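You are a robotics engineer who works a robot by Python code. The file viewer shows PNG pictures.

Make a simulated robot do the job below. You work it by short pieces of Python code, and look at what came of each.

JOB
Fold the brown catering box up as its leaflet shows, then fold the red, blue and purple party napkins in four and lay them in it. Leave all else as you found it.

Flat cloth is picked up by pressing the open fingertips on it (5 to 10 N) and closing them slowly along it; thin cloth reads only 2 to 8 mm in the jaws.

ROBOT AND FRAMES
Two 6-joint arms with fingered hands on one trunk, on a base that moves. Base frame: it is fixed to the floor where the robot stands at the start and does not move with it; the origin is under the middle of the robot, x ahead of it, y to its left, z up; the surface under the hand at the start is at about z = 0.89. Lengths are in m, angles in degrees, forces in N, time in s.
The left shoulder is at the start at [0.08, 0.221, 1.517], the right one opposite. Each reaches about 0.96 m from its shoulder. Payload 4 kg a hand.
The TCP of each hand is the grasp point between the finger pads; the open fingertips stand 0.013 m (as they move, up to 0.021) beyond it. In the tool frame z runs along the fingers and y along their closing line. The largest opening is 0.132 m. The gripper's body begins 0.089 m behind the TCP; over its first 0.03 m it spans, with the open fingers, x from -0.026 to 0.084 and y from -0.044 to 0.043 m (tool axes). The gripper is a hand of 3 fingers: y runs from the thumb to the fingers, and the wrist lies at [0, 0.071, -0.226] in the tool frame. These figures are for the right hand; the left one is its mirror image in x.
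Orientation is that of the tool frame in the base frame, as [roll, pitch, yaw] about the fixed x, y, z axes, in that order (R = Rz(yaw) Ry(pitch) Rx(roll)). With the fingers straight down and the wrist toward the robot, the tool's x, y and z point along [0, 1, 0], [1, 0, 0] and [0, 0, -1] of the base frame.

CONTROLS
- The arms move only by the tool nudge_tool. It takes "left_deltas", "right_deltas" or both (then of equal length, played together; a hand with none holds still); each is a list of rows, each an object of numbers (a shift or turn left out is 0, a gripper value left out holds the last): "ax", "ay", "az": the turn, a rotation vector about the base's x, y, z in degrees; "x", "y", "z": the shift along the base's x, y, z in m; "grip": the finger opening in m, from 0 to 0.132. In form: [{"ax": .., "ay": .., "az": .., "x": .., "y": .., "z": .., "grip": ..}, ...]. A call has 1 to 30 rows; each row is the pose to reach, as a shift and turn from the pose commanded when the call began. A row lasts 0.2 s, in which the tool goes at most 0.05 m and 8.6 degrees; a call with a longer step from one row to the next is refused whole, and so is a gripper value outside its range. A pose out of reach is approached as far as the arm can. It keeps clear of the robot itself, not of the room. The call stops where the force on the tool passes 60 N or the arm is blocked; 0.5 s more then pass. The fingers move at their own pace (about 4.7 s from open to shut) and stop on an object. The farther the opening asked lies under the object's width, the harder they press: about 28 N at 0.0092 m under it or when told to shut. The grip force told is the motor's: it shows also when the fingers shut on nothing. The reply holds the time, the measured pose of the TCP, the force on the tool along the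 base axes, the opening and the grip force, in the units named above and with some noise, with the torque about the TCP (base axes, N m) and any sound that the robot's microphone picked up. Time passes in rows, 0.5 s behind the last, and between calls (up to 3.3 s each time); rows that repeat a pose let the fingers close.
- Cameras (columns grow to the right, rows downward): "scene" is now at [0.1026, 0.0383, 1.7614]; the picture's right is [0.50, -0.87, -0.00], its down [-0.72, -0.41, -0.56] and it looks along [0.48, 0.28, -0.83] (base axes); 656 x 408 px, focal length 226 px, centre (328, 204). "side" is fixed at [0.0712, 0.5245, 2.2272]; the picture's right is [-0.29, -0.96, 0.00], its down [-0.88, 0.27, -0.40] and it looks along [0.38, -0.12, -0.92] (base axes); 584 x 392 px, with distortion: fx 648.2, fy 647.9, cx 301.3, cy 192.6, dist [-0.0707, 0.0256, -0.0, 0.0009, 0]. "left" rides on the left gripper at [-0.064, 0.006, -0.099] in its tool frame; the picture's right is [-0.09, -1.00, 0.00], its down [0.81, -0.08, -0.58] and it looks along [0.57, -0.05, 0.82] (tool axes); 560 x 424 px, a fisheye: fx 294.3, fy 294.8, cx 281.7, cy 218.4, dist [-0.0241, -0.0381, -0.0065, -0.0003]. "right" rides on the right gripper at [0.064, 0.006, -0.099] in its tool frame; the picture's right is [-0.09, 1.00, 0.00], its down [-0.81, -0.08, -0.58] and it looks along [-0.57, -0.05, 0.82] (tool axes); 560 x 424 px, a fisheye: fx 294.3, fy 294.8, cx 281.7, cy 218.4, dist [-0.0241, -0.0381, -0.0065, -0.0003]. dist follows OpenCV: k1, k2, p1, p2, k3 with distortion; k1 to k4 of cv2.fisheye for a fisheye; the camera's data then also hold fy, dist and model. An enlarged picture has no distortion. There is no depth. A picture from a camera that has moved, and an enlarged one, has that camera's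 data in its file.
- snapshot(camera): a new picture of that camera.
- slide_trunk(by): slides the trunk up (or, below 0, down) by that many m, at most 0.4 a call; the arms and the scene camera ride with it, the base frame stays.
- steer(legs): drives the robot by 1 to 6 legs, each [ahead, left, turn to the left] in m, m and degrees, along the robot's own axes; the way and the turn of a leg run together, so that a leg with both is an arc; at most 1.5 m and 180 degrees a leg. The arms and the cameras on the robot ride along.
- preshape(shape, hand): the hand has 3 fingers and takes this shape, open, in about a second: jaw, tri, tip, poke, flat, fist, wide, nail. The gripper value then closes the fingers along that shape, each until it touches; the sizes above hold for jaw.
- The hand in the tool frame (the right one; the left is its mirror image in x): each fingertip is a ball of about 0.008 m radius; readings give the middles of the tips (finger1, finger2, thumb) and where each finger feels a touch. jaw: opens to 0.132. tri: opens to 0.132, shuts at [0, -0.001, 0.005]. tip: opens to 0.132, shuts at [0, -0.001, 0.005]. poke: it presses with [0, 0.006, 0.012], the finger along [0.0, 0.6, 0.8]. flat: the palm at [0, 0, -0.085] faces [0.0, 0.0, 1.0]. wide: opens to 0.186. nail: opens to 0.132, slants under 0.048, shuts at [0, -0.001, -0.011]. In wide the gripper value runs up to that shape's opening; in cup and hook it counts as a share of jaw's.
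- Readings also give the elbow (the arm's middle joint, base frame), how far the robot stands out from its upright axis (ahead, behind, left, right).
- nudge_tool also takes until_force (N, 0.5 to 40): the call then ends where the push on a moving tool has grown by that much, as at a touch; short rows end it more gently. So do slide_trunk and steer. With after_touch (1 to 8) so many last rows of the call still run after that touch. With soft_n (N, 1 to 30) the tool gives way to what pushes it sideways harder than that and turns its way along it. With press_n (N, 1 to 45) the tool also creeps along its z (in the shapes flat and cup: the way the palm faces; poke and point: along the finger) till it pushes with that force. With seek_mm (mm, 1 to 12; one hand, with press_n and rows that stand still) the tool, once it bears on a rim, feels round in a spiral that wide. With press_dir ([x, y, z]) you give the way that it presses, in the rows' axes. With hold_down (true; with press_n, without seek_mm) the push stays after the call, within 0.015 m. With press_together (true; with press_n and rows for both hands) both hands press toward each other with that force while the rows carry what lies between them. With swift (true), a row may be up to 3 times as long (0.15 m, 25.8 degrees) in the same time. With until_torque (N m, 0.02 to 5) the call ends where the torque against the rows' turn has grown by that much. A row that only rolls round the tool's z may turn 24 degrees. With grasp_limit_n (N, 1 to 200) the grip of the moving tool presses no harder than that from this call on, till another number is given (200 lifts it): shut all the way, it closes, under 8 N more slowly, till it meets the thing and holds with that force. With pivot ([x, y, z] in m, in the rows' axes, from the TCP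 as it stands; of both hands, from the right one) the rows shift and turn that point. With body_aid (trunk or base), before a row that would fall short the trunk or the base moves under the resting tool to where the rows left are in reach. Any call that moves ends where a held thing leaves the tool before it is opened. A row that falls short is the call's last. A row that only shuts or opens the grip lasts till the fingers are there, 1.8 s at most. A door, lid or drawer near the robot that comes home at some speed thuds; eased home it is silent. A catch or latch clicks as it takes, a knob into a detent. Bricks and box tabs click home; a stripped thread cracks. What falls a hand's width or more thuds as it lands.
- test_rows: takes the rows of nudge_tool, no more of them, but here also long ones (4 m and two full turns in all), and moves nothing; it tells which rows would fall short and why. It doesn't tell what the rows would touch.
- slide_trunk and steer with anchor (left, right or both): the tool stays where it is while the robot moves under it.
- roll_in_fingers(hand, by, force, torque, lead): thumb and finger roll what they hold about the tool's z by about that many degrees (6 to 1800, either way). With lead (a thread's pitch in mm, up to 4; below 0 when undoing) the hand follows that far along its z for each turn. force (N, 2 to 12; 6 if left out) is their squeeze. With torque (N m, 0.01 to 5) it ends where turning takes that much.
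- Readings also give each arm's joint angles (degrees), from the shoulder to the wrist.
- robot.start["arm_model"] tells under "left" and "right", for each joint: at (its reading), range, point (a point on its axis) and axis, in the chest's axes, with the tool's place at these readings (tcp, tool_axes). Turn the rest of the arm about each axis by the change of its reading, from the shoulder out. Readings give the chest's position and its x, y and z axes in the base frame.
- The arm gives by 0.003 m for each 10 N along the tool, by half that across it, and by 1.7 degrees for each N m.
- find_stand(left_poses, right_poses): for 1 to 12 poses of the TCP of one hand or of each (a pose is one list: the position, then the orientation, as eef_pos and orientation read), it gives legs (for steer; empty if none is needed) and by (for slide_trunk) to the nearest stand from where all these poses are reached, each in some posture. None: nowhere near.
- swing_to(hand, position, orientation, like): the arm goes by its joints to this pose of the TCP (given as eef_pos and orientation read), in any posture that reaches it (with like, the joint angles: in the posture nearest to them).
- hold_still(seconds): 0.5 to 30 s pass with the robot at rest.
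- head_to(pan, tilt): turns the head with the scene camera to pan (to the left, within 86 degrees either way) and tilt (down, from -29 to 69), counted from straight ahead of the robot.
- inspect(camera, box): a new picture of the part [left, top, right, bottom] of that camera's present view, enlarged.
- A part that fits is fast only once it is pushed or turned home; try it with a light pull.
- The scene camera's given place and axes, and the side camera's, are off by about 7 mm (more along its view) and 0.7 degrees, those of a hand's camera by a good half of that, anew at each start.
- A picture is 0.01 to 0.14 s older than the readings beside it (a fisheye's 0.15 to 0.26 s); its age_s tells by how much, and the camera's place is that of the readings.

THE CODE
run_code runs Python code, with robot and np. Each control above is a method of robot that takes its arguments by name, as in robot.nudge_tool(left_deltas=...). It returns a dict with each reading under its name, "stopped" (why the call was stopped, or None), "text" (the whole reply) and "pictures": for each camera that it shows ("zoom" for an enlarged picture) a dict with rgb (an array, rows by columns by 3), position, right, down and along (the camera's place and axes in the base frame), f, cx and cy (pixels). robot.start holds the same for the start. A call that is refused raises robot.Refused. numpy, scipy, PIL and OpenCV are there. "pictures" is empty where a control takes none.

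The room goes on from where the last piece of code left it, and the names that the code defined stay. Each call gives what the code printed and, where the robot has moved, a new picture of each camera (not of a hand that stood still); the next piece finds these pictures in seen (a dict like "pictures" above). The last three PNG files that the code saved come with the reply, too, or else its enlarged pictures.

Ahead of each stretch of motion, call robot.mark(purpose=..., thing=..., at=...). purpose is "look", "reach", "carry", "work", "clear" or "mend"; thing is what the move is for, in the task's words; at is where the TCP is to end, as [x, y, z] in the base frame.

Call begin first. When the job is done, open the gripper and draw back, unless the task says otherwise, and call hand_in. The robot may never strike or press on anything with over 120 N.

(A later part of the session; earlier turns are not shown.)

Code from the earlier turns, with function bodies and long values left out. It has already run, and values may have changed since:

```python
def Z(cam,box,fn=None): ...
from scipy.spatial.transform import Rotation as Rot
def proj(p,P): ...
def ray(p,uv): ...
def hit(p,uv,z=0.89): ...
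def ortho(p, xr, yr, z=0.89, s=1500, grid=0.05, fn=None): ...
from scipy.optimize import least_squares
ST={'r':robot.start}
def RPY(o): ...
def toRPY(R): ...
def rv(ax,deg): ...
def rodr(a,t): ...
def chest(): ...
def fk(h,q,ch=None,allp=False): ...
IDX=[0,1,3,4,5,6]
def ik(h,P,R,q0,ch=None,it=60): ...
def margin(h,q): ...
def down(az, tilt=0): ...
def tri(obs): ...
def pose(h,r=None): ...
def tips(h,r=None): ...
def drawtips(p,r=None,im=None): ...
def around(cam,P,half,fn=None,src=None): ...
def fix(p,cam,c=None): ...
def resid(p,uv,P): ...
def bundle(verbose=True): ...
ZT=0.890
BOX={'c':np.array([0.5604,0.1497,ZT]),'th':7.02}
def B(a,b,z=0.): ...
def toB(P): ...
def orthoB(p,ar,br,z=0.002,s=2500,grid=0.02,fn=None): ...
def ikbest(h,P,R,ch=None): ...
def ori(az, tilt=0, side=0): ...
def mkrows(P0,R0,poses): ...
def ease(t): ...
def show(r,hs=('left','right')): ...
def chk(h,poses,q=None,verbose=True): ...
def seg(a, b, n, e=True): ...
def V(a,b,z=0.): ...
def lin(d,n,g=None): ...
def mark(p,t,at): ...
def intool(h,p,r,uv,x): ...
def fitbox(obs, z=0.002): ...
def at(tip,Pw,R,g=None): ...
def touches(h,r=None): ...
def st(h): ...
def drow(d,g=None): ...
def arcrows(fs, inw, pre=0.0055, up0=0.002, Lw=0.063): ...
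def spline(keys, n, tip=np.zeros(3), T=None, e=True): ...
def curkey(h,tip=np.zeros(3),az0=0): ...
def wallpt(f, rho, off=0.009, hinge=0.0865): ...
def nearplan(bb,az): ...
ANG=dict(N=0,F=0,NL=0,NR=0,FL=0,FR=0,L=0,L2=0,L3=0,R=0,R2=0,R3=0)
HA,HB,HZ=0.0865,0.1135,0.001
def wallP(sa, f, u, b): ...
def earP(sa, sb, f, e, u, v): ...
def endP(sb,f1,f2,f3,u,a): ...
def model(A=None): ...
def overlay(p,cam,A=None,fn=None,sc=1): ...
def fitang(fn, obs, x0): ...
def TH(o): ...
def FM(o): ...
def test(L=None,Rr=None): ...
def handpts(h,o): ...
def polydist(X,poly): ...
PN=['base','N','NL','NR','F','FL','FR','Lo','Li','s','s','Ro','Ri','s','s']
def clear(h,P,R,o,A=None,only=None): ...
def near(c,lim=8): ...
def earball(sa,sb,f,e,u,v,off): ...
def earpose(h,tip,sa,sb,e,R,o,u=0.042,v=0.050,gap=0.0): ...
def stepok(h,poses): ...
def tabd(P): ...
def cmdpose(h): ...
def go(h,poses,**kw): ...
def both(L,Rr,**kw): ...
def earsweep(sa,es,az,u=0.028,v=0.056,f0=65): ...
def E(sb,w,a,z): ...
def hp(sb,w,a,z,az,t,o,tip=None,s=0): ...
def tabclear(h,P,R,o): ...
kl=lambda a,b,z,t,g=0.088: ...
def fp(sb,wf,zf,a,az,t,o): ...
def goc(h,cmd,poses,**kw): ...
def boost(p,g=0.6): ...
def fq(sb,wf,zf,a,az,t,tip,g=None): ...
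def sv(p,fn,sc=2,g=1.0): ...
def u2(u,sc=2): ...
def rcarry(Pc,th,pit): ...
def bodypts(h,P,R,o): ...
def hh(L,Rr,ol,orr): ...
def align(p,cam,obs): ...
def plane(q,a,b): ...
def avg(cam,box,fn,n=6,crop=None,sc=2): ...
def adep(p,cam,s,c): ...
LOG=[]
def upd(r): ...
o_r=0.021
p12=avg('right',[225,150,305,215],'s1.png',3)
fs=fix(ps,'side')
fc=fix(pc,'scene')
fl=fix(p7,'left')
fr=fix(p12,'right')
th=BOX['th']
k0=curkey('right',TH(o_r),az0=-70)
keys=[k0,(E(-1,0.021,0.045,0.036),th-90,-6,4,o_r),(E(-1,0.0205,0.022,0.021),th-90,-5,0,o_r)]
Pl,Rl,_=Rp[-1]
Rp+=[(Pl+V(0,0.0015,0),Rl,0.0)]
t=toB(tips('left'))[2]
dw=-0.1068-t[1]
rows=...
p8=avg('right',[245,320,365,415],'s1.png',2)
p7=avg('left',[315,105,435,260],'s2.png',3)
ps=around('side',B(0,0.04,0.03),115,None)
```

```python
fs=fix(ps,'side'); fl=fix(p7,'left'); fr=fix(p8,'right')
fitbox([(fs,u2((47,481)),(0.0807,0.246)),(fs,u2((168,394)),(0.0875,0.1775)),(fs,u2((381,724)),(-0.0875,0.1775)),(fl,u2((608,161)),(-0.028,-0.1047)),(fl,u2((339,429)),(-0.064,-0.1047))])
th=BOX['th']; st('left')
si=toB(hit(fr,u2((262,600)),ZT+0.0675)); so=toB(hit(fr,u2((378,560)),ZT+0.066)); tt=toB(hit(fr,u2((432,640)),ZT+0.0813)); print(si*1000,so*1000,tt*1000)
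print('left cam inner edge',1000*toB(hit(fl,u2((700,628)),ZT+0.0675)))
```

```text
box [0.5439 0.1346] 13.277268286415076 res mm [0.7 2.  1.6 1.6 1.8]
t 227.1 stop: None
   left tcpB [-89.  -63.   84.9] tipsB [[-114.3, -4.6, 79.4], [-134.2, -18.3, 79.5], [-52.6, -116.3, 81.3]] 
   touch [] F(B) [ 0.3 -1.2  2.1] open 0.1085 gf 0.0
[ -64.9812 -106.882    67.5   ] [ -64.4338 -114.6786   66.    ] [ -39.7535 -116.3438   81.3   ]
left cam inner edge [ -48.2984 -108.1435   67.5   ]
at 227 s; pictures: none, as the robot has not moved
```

```python
t=toB(tips('left'))[2]; dw=-0.1070-t[1]
mark('work','brown catering box',pose('left')[0]+V(0,dw,-0.008))
r=upd(robot.nudge_tool(left_deltas=[drow(V(0,dw*0.7,-0.0005)),drow(V(0,dw,-0.003))]))
rows=[drow(V(0,x,0)) for x in (0.0003,0.002,0.004,0.0055,0.0065,0.007,0.0073,0.0073,0.0073)]
r=upd(robot.nudge_tool(left_deltas=rows,press_n=31)); st('left'); st('right')
p8=avg('right',[245,320,365,415],'s1.png',2); p7=avg('left',[315,105,435,260],'s2.png',3)
```

```text
EXTRA heard click, click
t 230.4 stop: None
   left tcpB [-88.  -50.4  71. ] tipsB [[-112.1, 7.9, 61.2], [-132.2, -5.5, 61.3], [-50.9, -105.1, 73.0]] 
   touch [None, None, [-45.7, -108.1, 66.0]] F(B) [-6.4 -2.9 30.5] open 0.1096 gf 0.2
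  SOUND heard click, click
  >> heard: click, click
t 230.4 stop: None
   right tcpB [  21.8 -112.7   26.2] tipsB [[33.6, -120.2, 22.0], [10.7, -120.1, 22.0], [20.8, -98.1, 21.0]] 
   touch [[33.5, -114.3, 22.7], [10.1, -113.5, 21.0], [21.2, -104.2, 21.7]] F(B) [ 3.9  0.7 -0.4] open 0.007 gf 6.7
  SOUND heard click, click
  >> heard: click, click
at 231 s; pictures: scene, left, side, s1.png, s2.png
```

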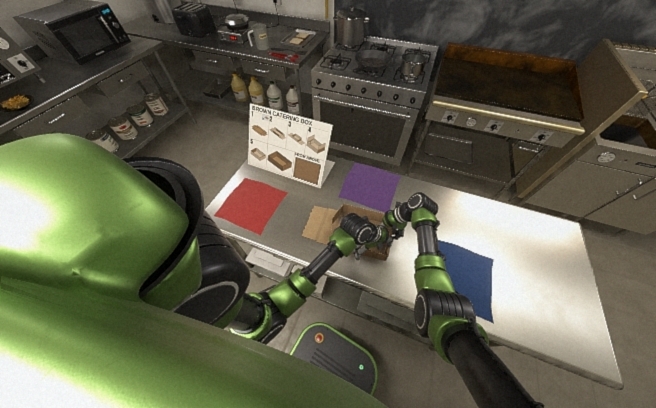

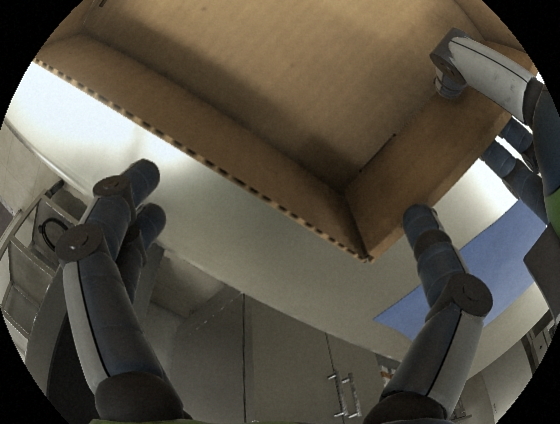

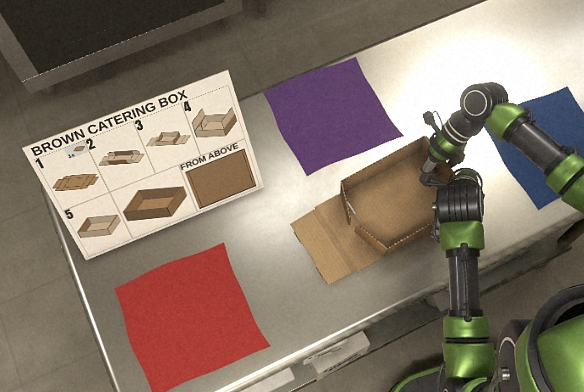

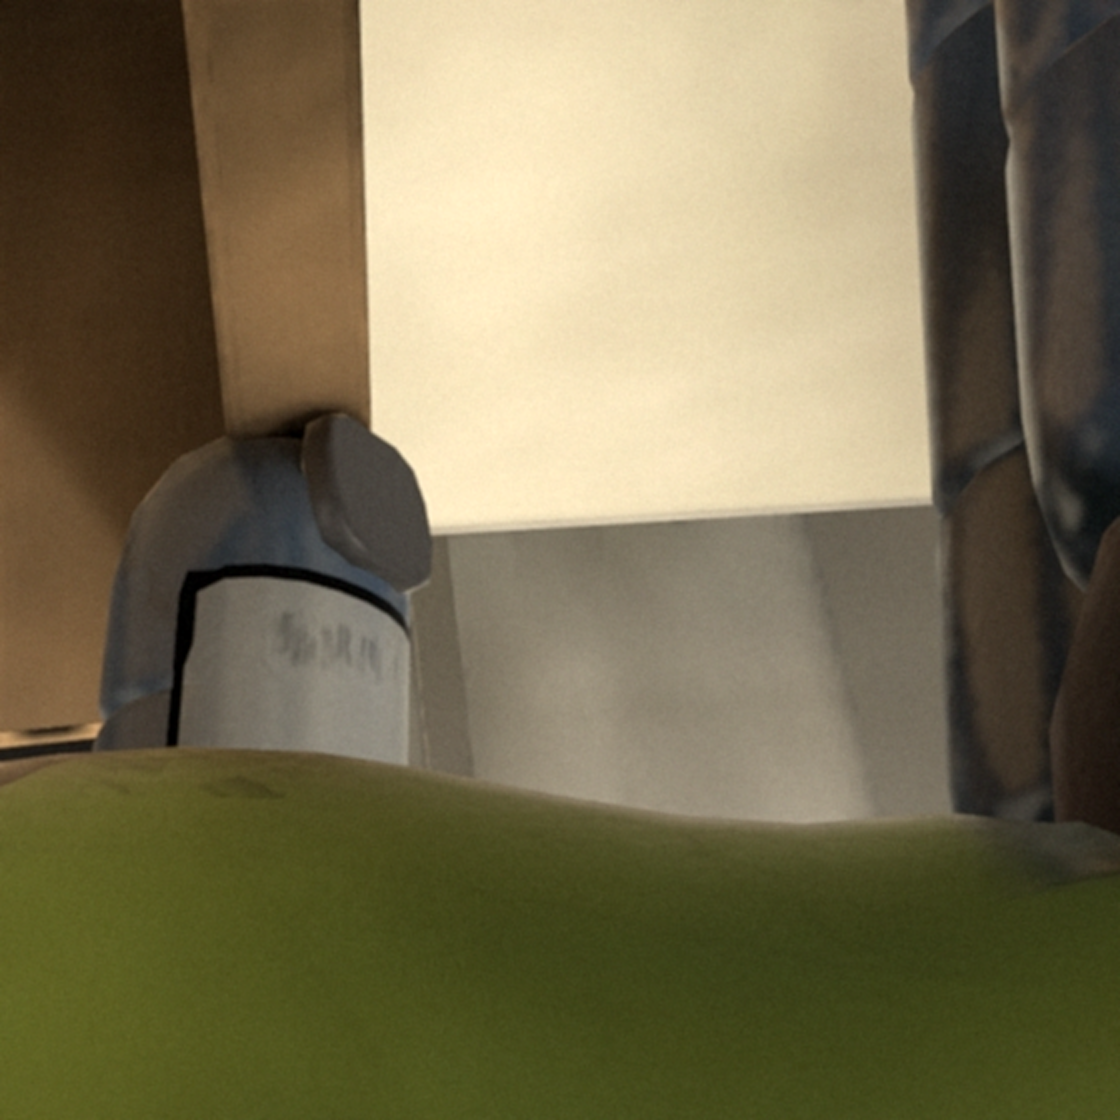

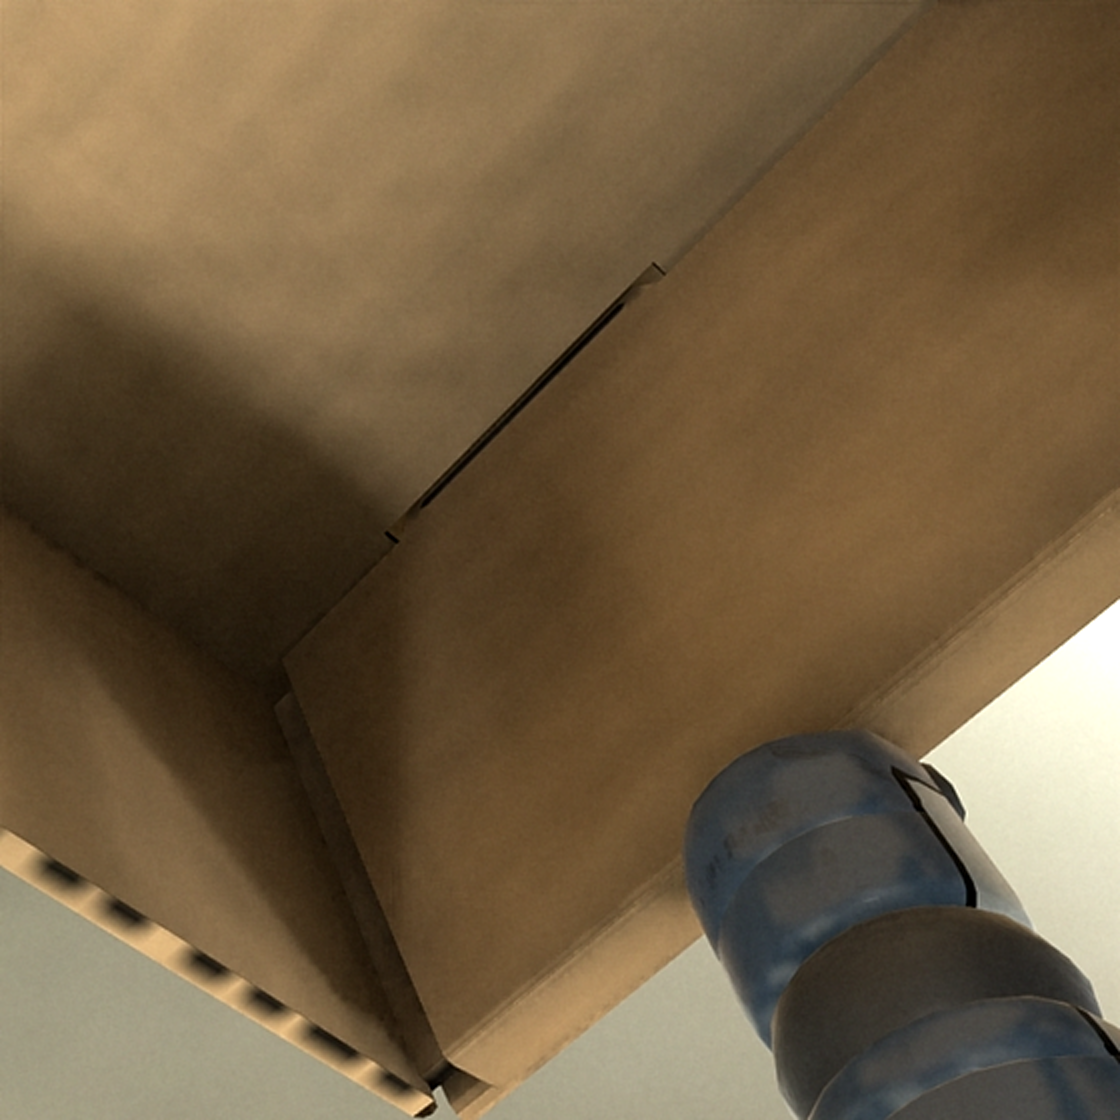

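```python
import linecache
ks=sorted([k for k in linecache.cache if k.startswith('code')],key=lambda s:int(s[4:]))
th=BOX['th']; ANG.update(N=87,F=87,NL=72,FL=72)
for daz in (90,98):
    az=th+daz; q=None
    for w,z,a,t,o in [(-.145,.088,.02,30,.11),(-.113,.08,.02,30,.11),(-.081,.082,.018,29,.11),(-.05,.098,.015,26,.08),(0,.113,.012,24,.05),(.043,.095,.012,24,.05),(.054,.074,.012,15,.05),(.038,.026,.012,0,.03),(.016,.021,.012,-5,.009)]:
        L=hp(1,w,a,z,az,t,o); q,e=ikbest('left',L[0],L[1]); p_,r_,pts,axs=fk('left',q,None,True)
        print(daz,w,q[IDX].round(0),round(e,3),'elbow',pts[3].round(2),'fingers z',round(1000*toB(L[0]+L[1]@FM(o))[2]))
RP=(B(0,-0.022,0.0135),ori(th-122,0,0),0.132); q,e=ikbest('right',RP[0],RP[1]); print('right press',q[IDX].round(0),e,near(clear('right',*RP),12))
print(hh(hp(1,.054,.012,.074,th+90,15,.05),RP,0.05,0.132),hh(hp(1,.056,.012,.04,th+90,0,.05),RP,0.05,0.132),hh(hp(1,.016,.012,.021,th+90,-5,.009),RP,0.009,0.132))
for daz in (-110,-120):
    T_=hp(1,0.0065,-0.05,0.078,th+daz,0,0.11); q,e=ikbest('right',T_[0],T_[1]); print('right top',q[IDX].round(0),e,hh(hp(1,.016,.022,.021,th+90,-5,.009),T_,0.009,0.11))
```

```text
90 -0.145 [  46.   29.   50.   61. -115.   67.] 0.009 elbow [0.22 0.38 1.21] fingers z 24
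90 -0.113 [  44.   26.   54.   63. -114.   69.] 0.0 elbow [0.22 0.36 1.2 ] fingers z 16
90 -0.081 [  40.   22.   62.   64. -112.   73.] 0.0 elbow [0.21 0.33 1.18] fingers z 20
90 -0.05 [  35.   16.   75.   65. -111.   83.] 0.0 elbow [0.19 0.3  1.17] fingers z 55
90 0 [  27.   12.   85.   65. -106.   91.] 0.0 elbow [0.18 0.27 1.16] fingers z 85
90 0.043 [  22.   11.   84.   64. -100.   91.] 0.0 elbow [0.18 0.26 1.16] fingers z 67
90 0.054 [ 17.  10.  86.  55. -97.  94.] 0.0 elbow [0.18 0.25 1.16] fingers z 56
90 0.038 [ 11.  10.  84.  40. -92.  95.] 0.0 elbow [0.18 0.24 1.16] fingers z 25
90 0.016 [  9.  10.  84.  35. -92.  96.] 0.0 elbow [0.18 0.24 1.16] fingers z 22
98 -0.145 [  48.   23.   60.   65. -112.   73.] 0.0 elbow [0.2  0.36 1.19] fingers z 24
98 -0.113 [  45.   20.   63.   66. -110.   75.] 0.0 elbow [0.19 0.34 1.18] fingers z 16
98 -0.081 [  42.   16.   70.   66. -108.   79.] 0.0 elbow [0.18 0.32 1.17] fingers z 20
98 -0.05 [  36.   12.   81.   66. -105.   87.] 0.0 elbow [0.17 0.29 1.16] fingers z 55
98 0 [  28.    8.   91.   65. -100.   96.] 0.0 elbow [0.16 0.26 1.15] fingers z 85
98 0.043 [ 22.   7.  90.  64. -94.  96.] 0.0 elbow [0.15 0.25 1.15] fingers z 67
98 0.054 [ 17.   7.  91.  55. -91.  99.] 0.0 elbow [0.15 0.24 1.15] fingers z 56
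98 0.038 [ 10.   8.  87.  39. -87. 102.] 0.0 elbow [0.17 0.24 1.15] fingers z 25
98 0.016 [  9.   9.  86.  34. -88. 103.] 0.0 elbow [0.17 0.24 1.15] fingers z 22
right press [-31.  24.  62.  30. -57. 130.] 3.3112323120883346e-05 {'base': (-1.5, 'f10.0'), 'NR': (10.9, 'f10.0'), 'Ri': (6.4, 'f10.0'), 'table': (0.5, 'f10.0')}
(np.float64(21.0), 'th0.0', 'th2.0') (np.float64(5.6), 'th2.0', 'th2.6') (np.float64(21.8), 'th2.0', 'th1.8')
right top [-40.  18.  83.  28. -72. 134.] 3.3171691834254134e-07 (np.float64(30.0), 'ball', 'palm')
right top [-42.  15.  86.  21. -67. 146.] 3.5951888743038185e-07 (np.float64(33.7), 'ball', 'th2.4')
at 231 s; pictures: none, as the robot has not moved
```

```python
un=[l for l in LOG if abs(l['clock']-227.1)<0.05][-1]
R_un=Rot.from_euler('xyz',un['left_orientation'],degrees=True).as_matrix(); P_un=np.array(un['left_eef_pos'])
cmdL=(P_un+V(0,0.0093+0.0073,-0.031),R_un)
L=[(cmdL[0]+V(0,b,z),R_un,None) for b,z in ((-0.0025,0.008),(-0.005,0.016),(-0.0073,0.025),(-0.007,0.035))]
yv=R_un[:,1]; az0=np.degrees(np.arctan2(yv[1],yv[0]))
OLD=dict(BOX); pin=B(0.022,-0.109,0); BOX['th']=16.5; BOX['c']=pin-V(0.022,-0.109,0); th=16.5
o=0.11
keys=[(L[-1][0]+R_un@TH(o),az0,0.5,0,None),(B(-0.04,-0.06,0.108),az0-2,4,0,None),(B(-0.01,0.11,0.13),th+108,20,0,None),(B(0.016,0.235,0.115),th+103,28,0,None),(B(0.02,0.262,0.090),th+102,30,0,None)]
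L+=spline(keys,16,TH(o))
PR,RR=pose('right'); Pc=B(0,-HB,0); ax=V(1,0,0); Rr=[]
for i in range(1,len(L)+1):
    psi=18*ease(np.clip((i-13)/7,0,1)); M=rv(ax,psi); Rr.append((Pc+M@(PR-Pc)+np.array([0,0,-0.002*min(1,i/5)]),M@RR,0.0))
    Rb=rv([0,0,1],th)@rv([1,0,0],psi); pts,rad,lab=handpts('left',o); X=((pts@L[i-1][1].T+L[i-1][0])-Pc)@Rb+np.array([0,-HB,0])
    if i>3: print(i,round(psi),round(min((polydist(X,poly)-rad).min() for poly in model())*1000),round(1000*((pts@L[i-1][1].T+L[i-1][0])[:,2]-rad-ZT).min()),hh(L[i-1],Rr[-1],o,0.01)[0])
chk('left',L[3:]); chk('right',Rr); stepok('right',Rr); print(test(L[3:],Rr[3:]),max(np.linalg.norm(a[0]-b[0]) for a,b in zip(L,L[1:])))
NEW=dict(BOX); BOX.update(OLD)
```

```text
4 0 12 75 34.8
5 0 19 80 32.7
6 0 22 86 31.4
7 0 25 90 31.4
8 0 27 91 38.7
9 0 26 90 54.7
10 0 27 89 77.7
11 0 44 86 105.9
12 0 67 82 136.4
13 0 66 77 166.7
14 2 60 71 201.6
15 4 52 65 237.7
16 7 63 57 267.1
17 11 42 50 291.9
18 14 17 41 310.9
19 16 15 28 324.4
20 18 32 18 333.4
left bad [] min margin 4.7 end [  51.   15.   72.   67. -110.   79.]
right bad [] min margin 29.6 end [-13.  34.  43.  53. -85.  77.]
right max step [0.002 3.327] 20
True 0.033761089115749245
at 231 s; pictures: scene, side
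```

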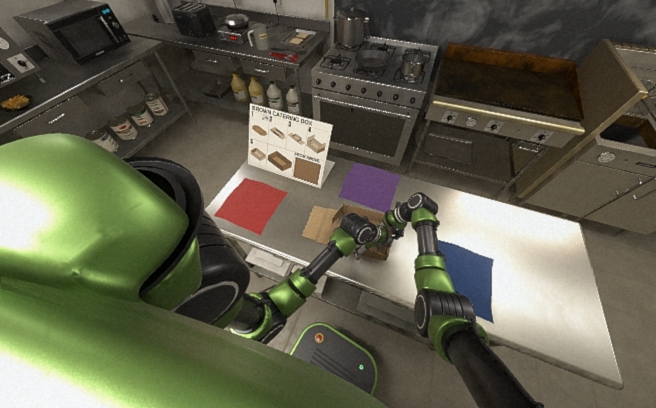

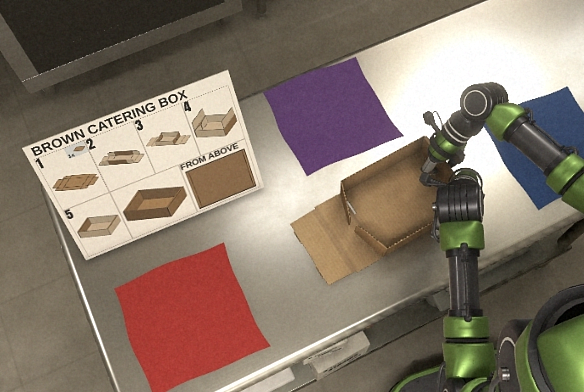

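```python
mark('reach','brown catering box',L[-1][0])
r=upd(robot.nudge_tool(left_deltas=mkrows(*cmdL,L),right_deltas=mkrows(PR,RR,Rr),grasp_limit_n=200))
BOX.update(NEW); st('left'); st('right')
ps=around('side',B(0,0.08,0.05),125,None); sv(ps,'s1.png')
pc=around('scene',B(0,0.08,0.05),62,None); sv(pc,'s2.png')
```

```text
t 235.3 stop: None
   left tcpB [  8.  318.2  65. ] tipsB [[8.7, 371.1, 29.3], [-14.9, 366.0, 29.6], [20.7, 262.9, 93.5]] 
   touch [] F(B) [ 2.3 -2.8  3.5] open 0.1102 gf 0.1
t 235.3 stop: None
   right tcpB [  22.2 -120.    23.8] tipsB [[33.5, -126.2, 18.6], [10.8, -124.4, 19.0], [21.5, -105.9, 24.2]] 
   touch [[34.4, -120.5, 19.4], [11.7, -119.9, 18.9], [21.9, -111.6, 22.2]] F(B) [0.9 0.8 1.8] open 0.0084 gf 28.0
at 235 s; pictures: scene, right, left, side, s1.png, s2.png
```

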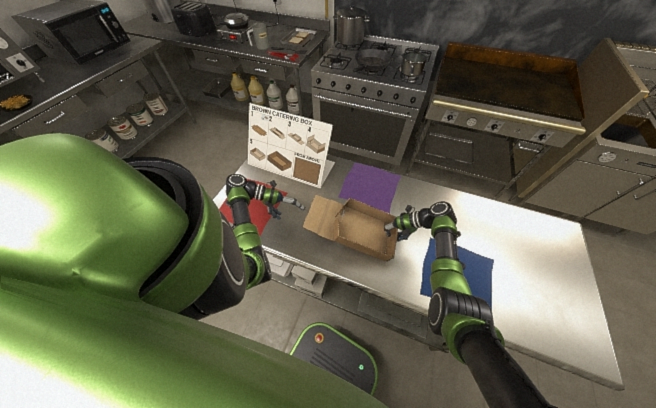

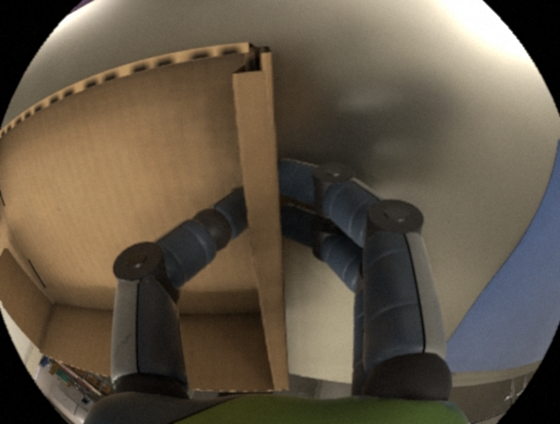

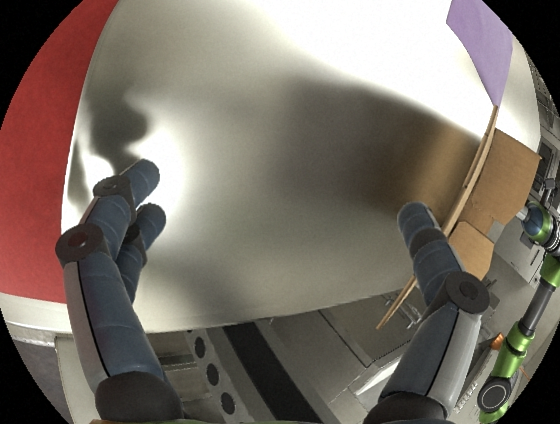

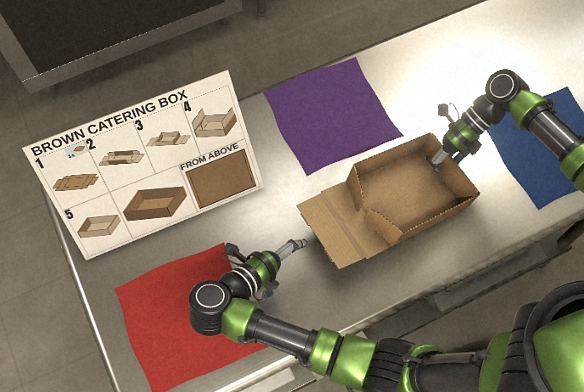

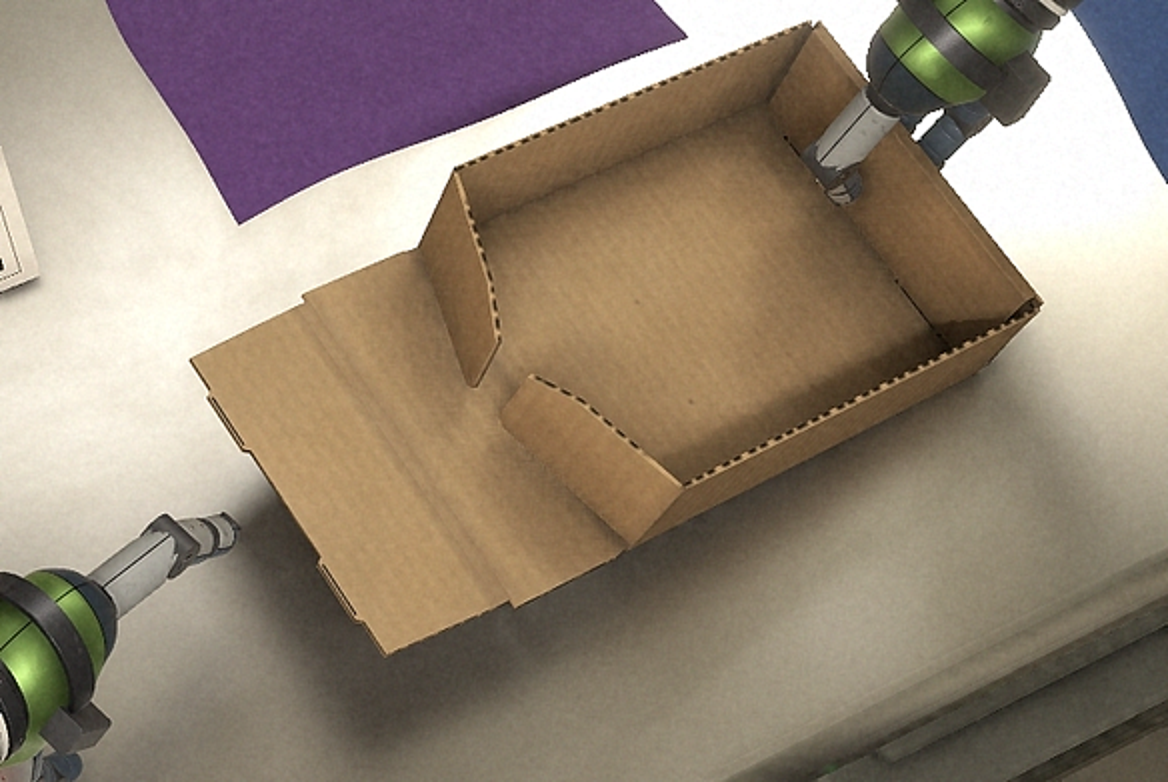

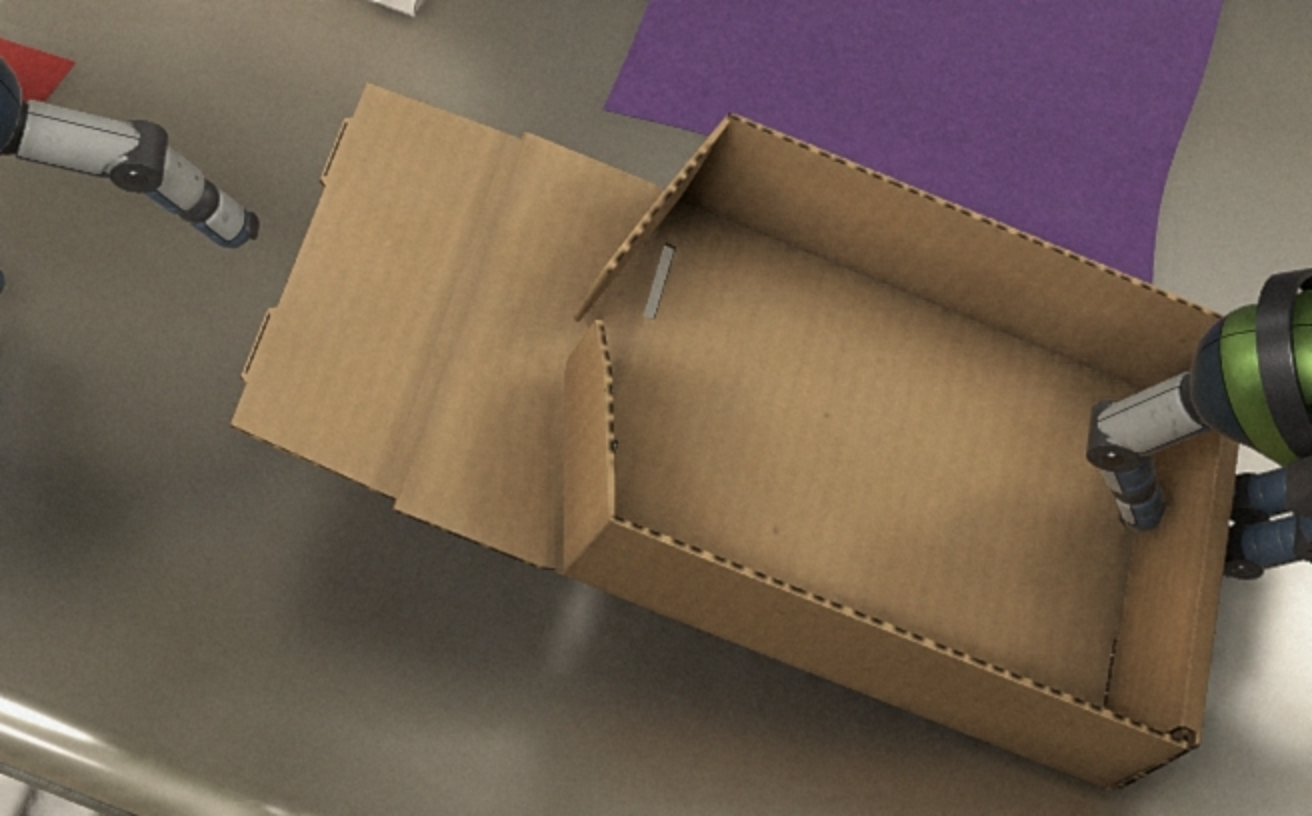

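```python
fs=fix(ps,'side'); fc=fix(pc,'scene')
def fit6(obs,x0):
    def T(x,m): return np.array([x[0],x[1],ZT+x[2]])+rv([0,0,1],x[3])@rv([1,0,0],x[4])@rv([0,1,0],x[5])@(np.array(m)-np.array([0,-HB,0]))
    def res(x):
        out=[]
        for p,u,m in obs:
            o_,d=ray(p,u2(u)); v=T(x,m)-o_; out.append(v-d*(v@d))
        return np.concatenate(out)*1000
    s=least_squares(res,x0,x_scale=[.001,.001,.001,.3,.3,.3]); print(s.x.round(4),np.linalg.norm(s.fun.reshape(-1,3),axis=1).round(1)); return s.x,T
obs=[(fs,(190,359),(.0807,.246,.002)),(fs,(386,656),(-.0807,.246,.002)),(fs,(301,295),(.0875,.1775,.002)),(fs,(515,608),(-.0875,.1775,.002)),(fs,(947,347),(-.064,-.1047,.002)),(fs,(785,137),(.064,-.1047,.002)),
(fc,(367,83),(.0807,.246,.002)),(fc,(231,423),(-.0807,.246,.002)),(fc,(526,132),(.0875,.1775,.002)),(fc,(395,508),(-.0875,.1775,.002)),(fc,(666,243),(.064,.1095,.002)),(fc,(645,317),(.028,.1095,.002)),(fc,(1114,640),(-.028,-.1047,.002))]
x6,T6=fit6(obs,np.r_[B(0,-HB,0)[:2],0,16,17,0])
BOX['th']=th=float(x6[3]); BOX['c']=np.r_[x6[:2],ZT]+V(0,HB,0)
print(BOX,'flap end',1000*toB(T6(x6,(0.015,.246,0)))); st('left'); st('right')
```

```text
[ 0.5695  0.0234 -0.0002 13.9125 16.0653  0.0712] [0.5 1.1 2.3 1.  4.2 1.3 1.  1.7 1.  0.4 0.6 0.8 1.5]
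{'c': array([0.5422, 0.1336, 0.89  ]), 'th': 13.912539098837348} flap end [ 15.     231.9656  99.2627]
t 235.3 stop: None
   left tcpB [-10.6 317.4  65. ] tipsB [[-12.3, 370.3, 29.3], [-35.6, 364.2, 29.6], [4.6, 262.8, 93.5]] 
   touch [] F(B) [ 2.4 -2.7  3.5] open 0.1102 gf 0.1
t 235.3 stop: None
   right tcpB [  23.3 -119.6   23.8] tipsB [[35.0, -125.3, 18.6], [12.2, -124.6, 19.0], [22.1, -105.6, 24.2]] 
   touch [[35.6, -119.6, 19.4], [12.8, -120.0, 18.9], [22.7, -111.3, 22.2]] F(B) [0.8 0.8 1.8] open 0.0084 gf 28.0
at 235 s; pictures: none, as the robot has not moved
```

```python
o=0.11; PR,RR=pose('right'); Pc=B(0,-HB,0); ax=V(1,0,0)
k0=curkey('left',TH(o),az0=115)
L=spline([k0,(B(0.010,0.238,0.084),th+103,30,0,None),(B(0.014,0.211,0.084),th+102,30,0,None)],6,TH(o))
Rr=[]
for i in range(1,7):
    M=rv(ax,3.2*ease(min(1,i/3))); Rr.append((Pc+M@(PR-Pc),M@RR,None))
chk('left',L); chk('right',Rr)
mark('reach','brown catering box',L[-1][0])
r=both(L,Rr); st('left'); st('right')
pc=around('scene',B(0,0.08,0.05),62,None); sv(pc,'s2.png')
```

```text
left bad [] min margin 4.6 end [  45.   13.   74.   68. -107.   80.]
right bad [] min margin 28.6 end [-12.  34.  42.  56. -86.  76.]
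t 237.7 stop: None
   left tcpB [  1.9 266.7  54.9] tipsB [[3.1, 319.7, 19.4], [-20.5, 314.7, 19.5], [14.1, 211.3, 83.3]] 
   touch [] F(B) [ 2.5 -1.4  3.2] open 0.1102 gf 0.1
t 237.7 stop: None
   right tcpB [  23.3 -121.3   23.1] tipsB [[35.0, -126.6, 17.5], [12.2, -125.9, 18.0], [22.1, -107.3, 24.4]] 
   touch [[35.3, -121.7, 19.1], [12.2, -120.9, 19.2], [22.7, -112.6, 22.9]] F(B) [ 0.8 -0.3  2.1] open 0.0087 gf 27.9
at 238 s; pictures: scene, right, left, side, s2.png
```

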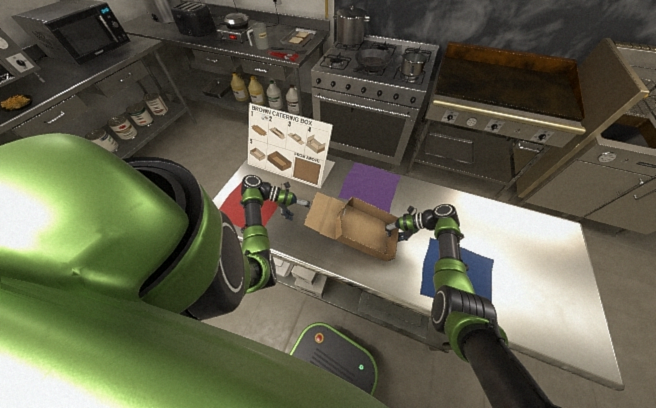

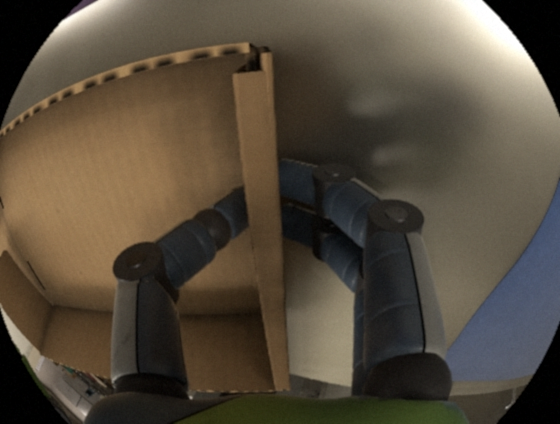

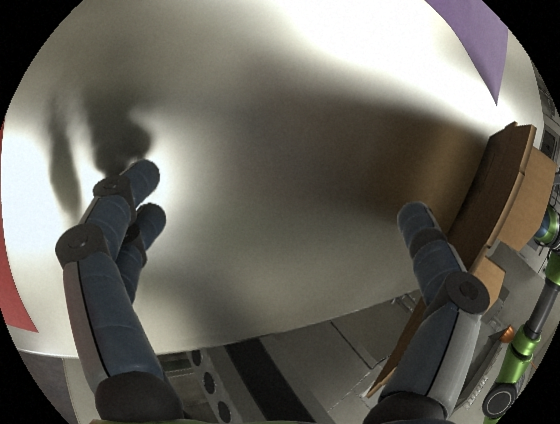

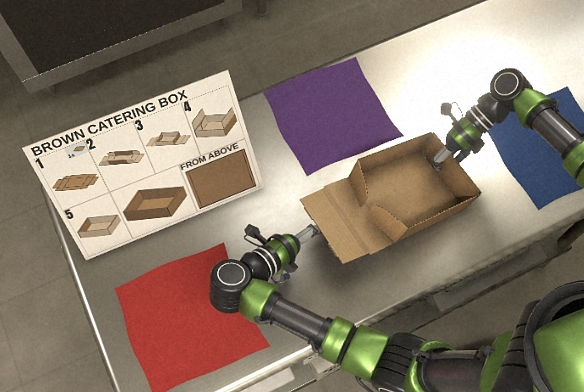

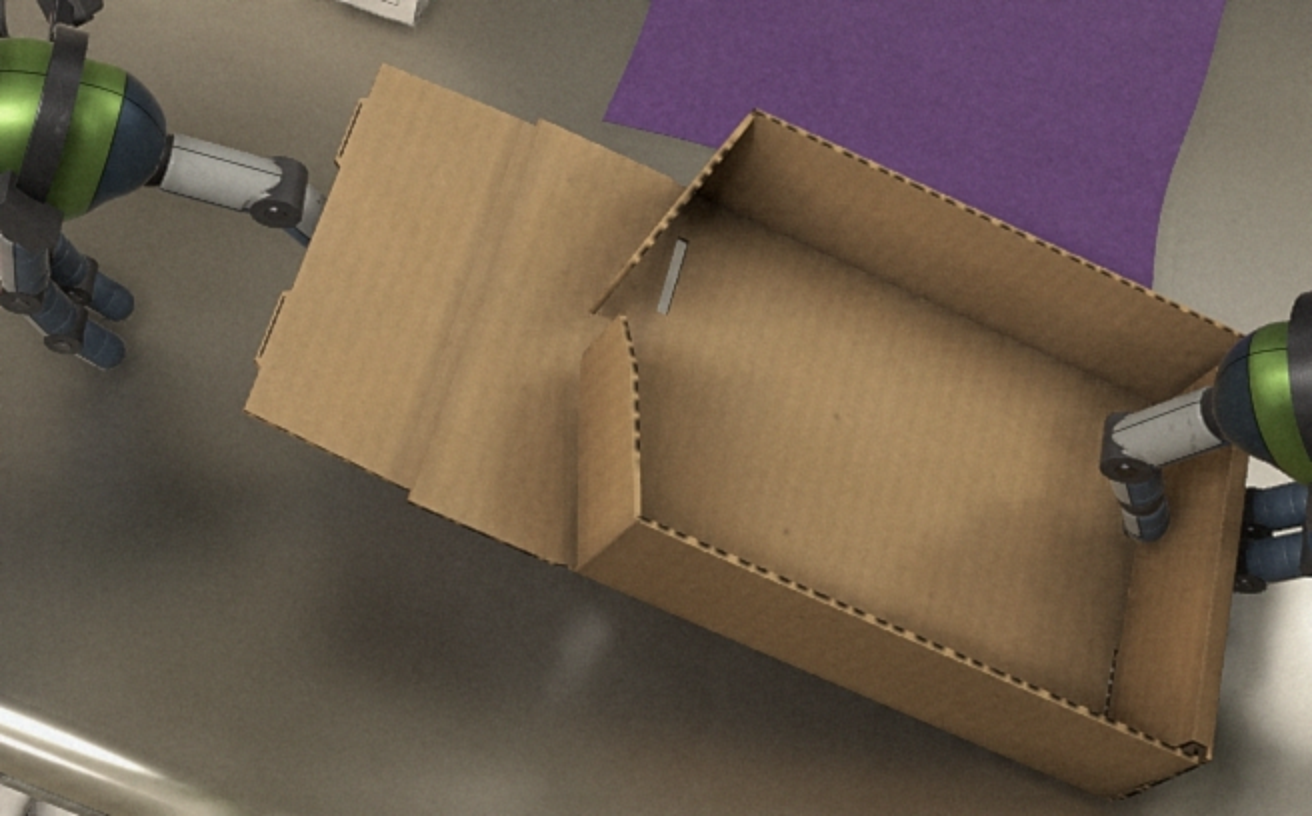

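```python
def tipped(h,P,R,o,psi):
    Rb=rv([0,0,1],BOX['th'])@rv([1,0,0],psi); pts,rad,lab=handpts(h,o); X=((pts@R.T+P)-B(0,-HB,0))@Rb+np.array([0,-HB,0])
    d=[((polydist(X,poly)-rad).min(),nm) for nm,poly in zip(PN,model()) if nm!='s']; m=min(d); return round(m[0]*1000,1),m[1]
def TB(a,b,z,psi): return B(0,-HB,0)+rv([0,0,1],BOX['th'])@rv([1,0,0],psi)@np.array([a,b+HB,z])
PR,RR=pose('right'); k0=curkey('right',az0=-73); print(k0[1:])
azp=th-128; Rp_=ori(azp,0,0); thP=(B(0,-0.022,0.0135)+Rp_@TH(0.132)); tb=toB(thP); print(tb)
Pend=TB(tb[0],tb[1],0.018,19)-Rp_@TH(0.132)
keys=[(TB(0.023,-0.112,0.029,19),k0[1],k0[2],0,0.132),(TB(0.022,-0.110,0.058,19),k0[1]-1,k0[2]-1,0,0.132),(TB(0.016,-0.095,0.088,19),k0[1]-10,9,0,0.132),(Pend+V(0.003,-0.012,0.022),azp+10,2,0,0.132),(Pend,azp,0,0,0.132)]
C=[(PR,RR,0.132),(PR+(keys[0][0]-PR)*0.6,RR,0.132)]+spline(keys,19)
print([tipped('right',P_,R_,min(0.132,0.0087+0.0056*(i+1)),19) for i,(P_,R_,g) in enumerate(C)])
chk('right',C); ok=stepok('right',C) and test(None,C)
```

```text
(np.float64(-73.04113693918167), np.float64(16.39989726446474), np.float64(0.20848224350321826), None)
[0.0461 0.0369 0.0095]
[(np.float64(-0.1), 'Ri'), (np.float64(3.4), 'Ri'), (np.float64(6.4), 'Ri'), (np.float64(9.0), 'Ri'), (np.float64(12.0), 'Ri'), (np.float64(15.9), 'Ri'), (np.float64(17.7), 'Ro'), (np.float64(17.0), 'Ro'), (np.float64(20.1), 'Ro'), (np.float64(22.6), 'Ro'), (np.float64(19.5), 'Ro'), (np.float64(13.6), 'Ro'), (np.float64(9.8), 'Ri'), (np.float64(10.4), 'Ri'), (np.float64(15.0), 'Ri'), (np.float64(20.5), 'Ri'), (np.float64(23.1), 'Ri'), (np.float64(22.6), 'Ri'), (np.float64(20.4), 'base'), (np.float64(13.7), 'base'), (np.float64(8.7), 'base')]
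right bad [] min margin 24.1 end [-30.  21.  77.  25. -65. 140.]
right max step [0.016 4.163] 21
at 238 s; pictures: scene, side
```

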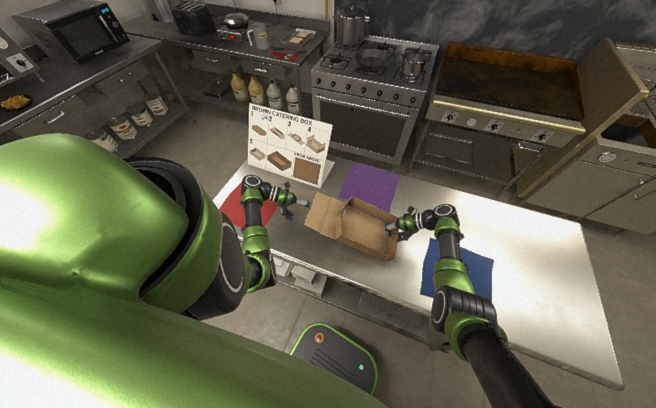

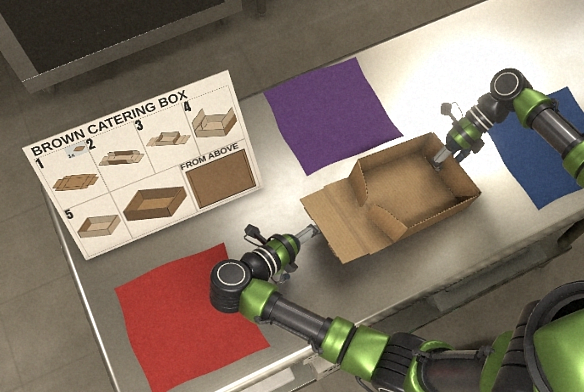

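```python
d=keys[0][0]-PR
C=[(PR+d*0.12,RR,0.132),(PR+d*0.3,RR,0.132),(PR+d*0.6,RR,0.132)]+spline(keys,19)
mark('reach','brown catering box',C[-1][0])
r=go('right',C); st('right'); st('left')
ps=around('side',B(0,0.08,0.05),125,None); sv(ps,'s1.png')
pc=around('scene',B(0,0.08,0.05),62,None); sv(pc,'s2.png')
```

```text
t 244.8 stop: None
   right tcpB [ -1.  -36.5  70.5] tipsB [[-37.0, -103.0, 65.8], [-55.8, -88.4, 65.4], [45.6, 22.6, 65.7]] 
   touch [] F(B) [ 0.5 -0.   0. ] open 0.1308 gf 0.1
t 244.8 stop: None
   left tcpB [  2.2 266.5  55.2] tipsB [[3.4, 319.5, 19.7], [-20.2, 314.5, 19.8], [14.4, 211.1, 83.6]] 
   touch [] F(B) [ 2.2 -2.1  3.4] open 0.1102 gf 0.1
at 245 s; pictures: scene, right, side, s1.png, s2.png
```

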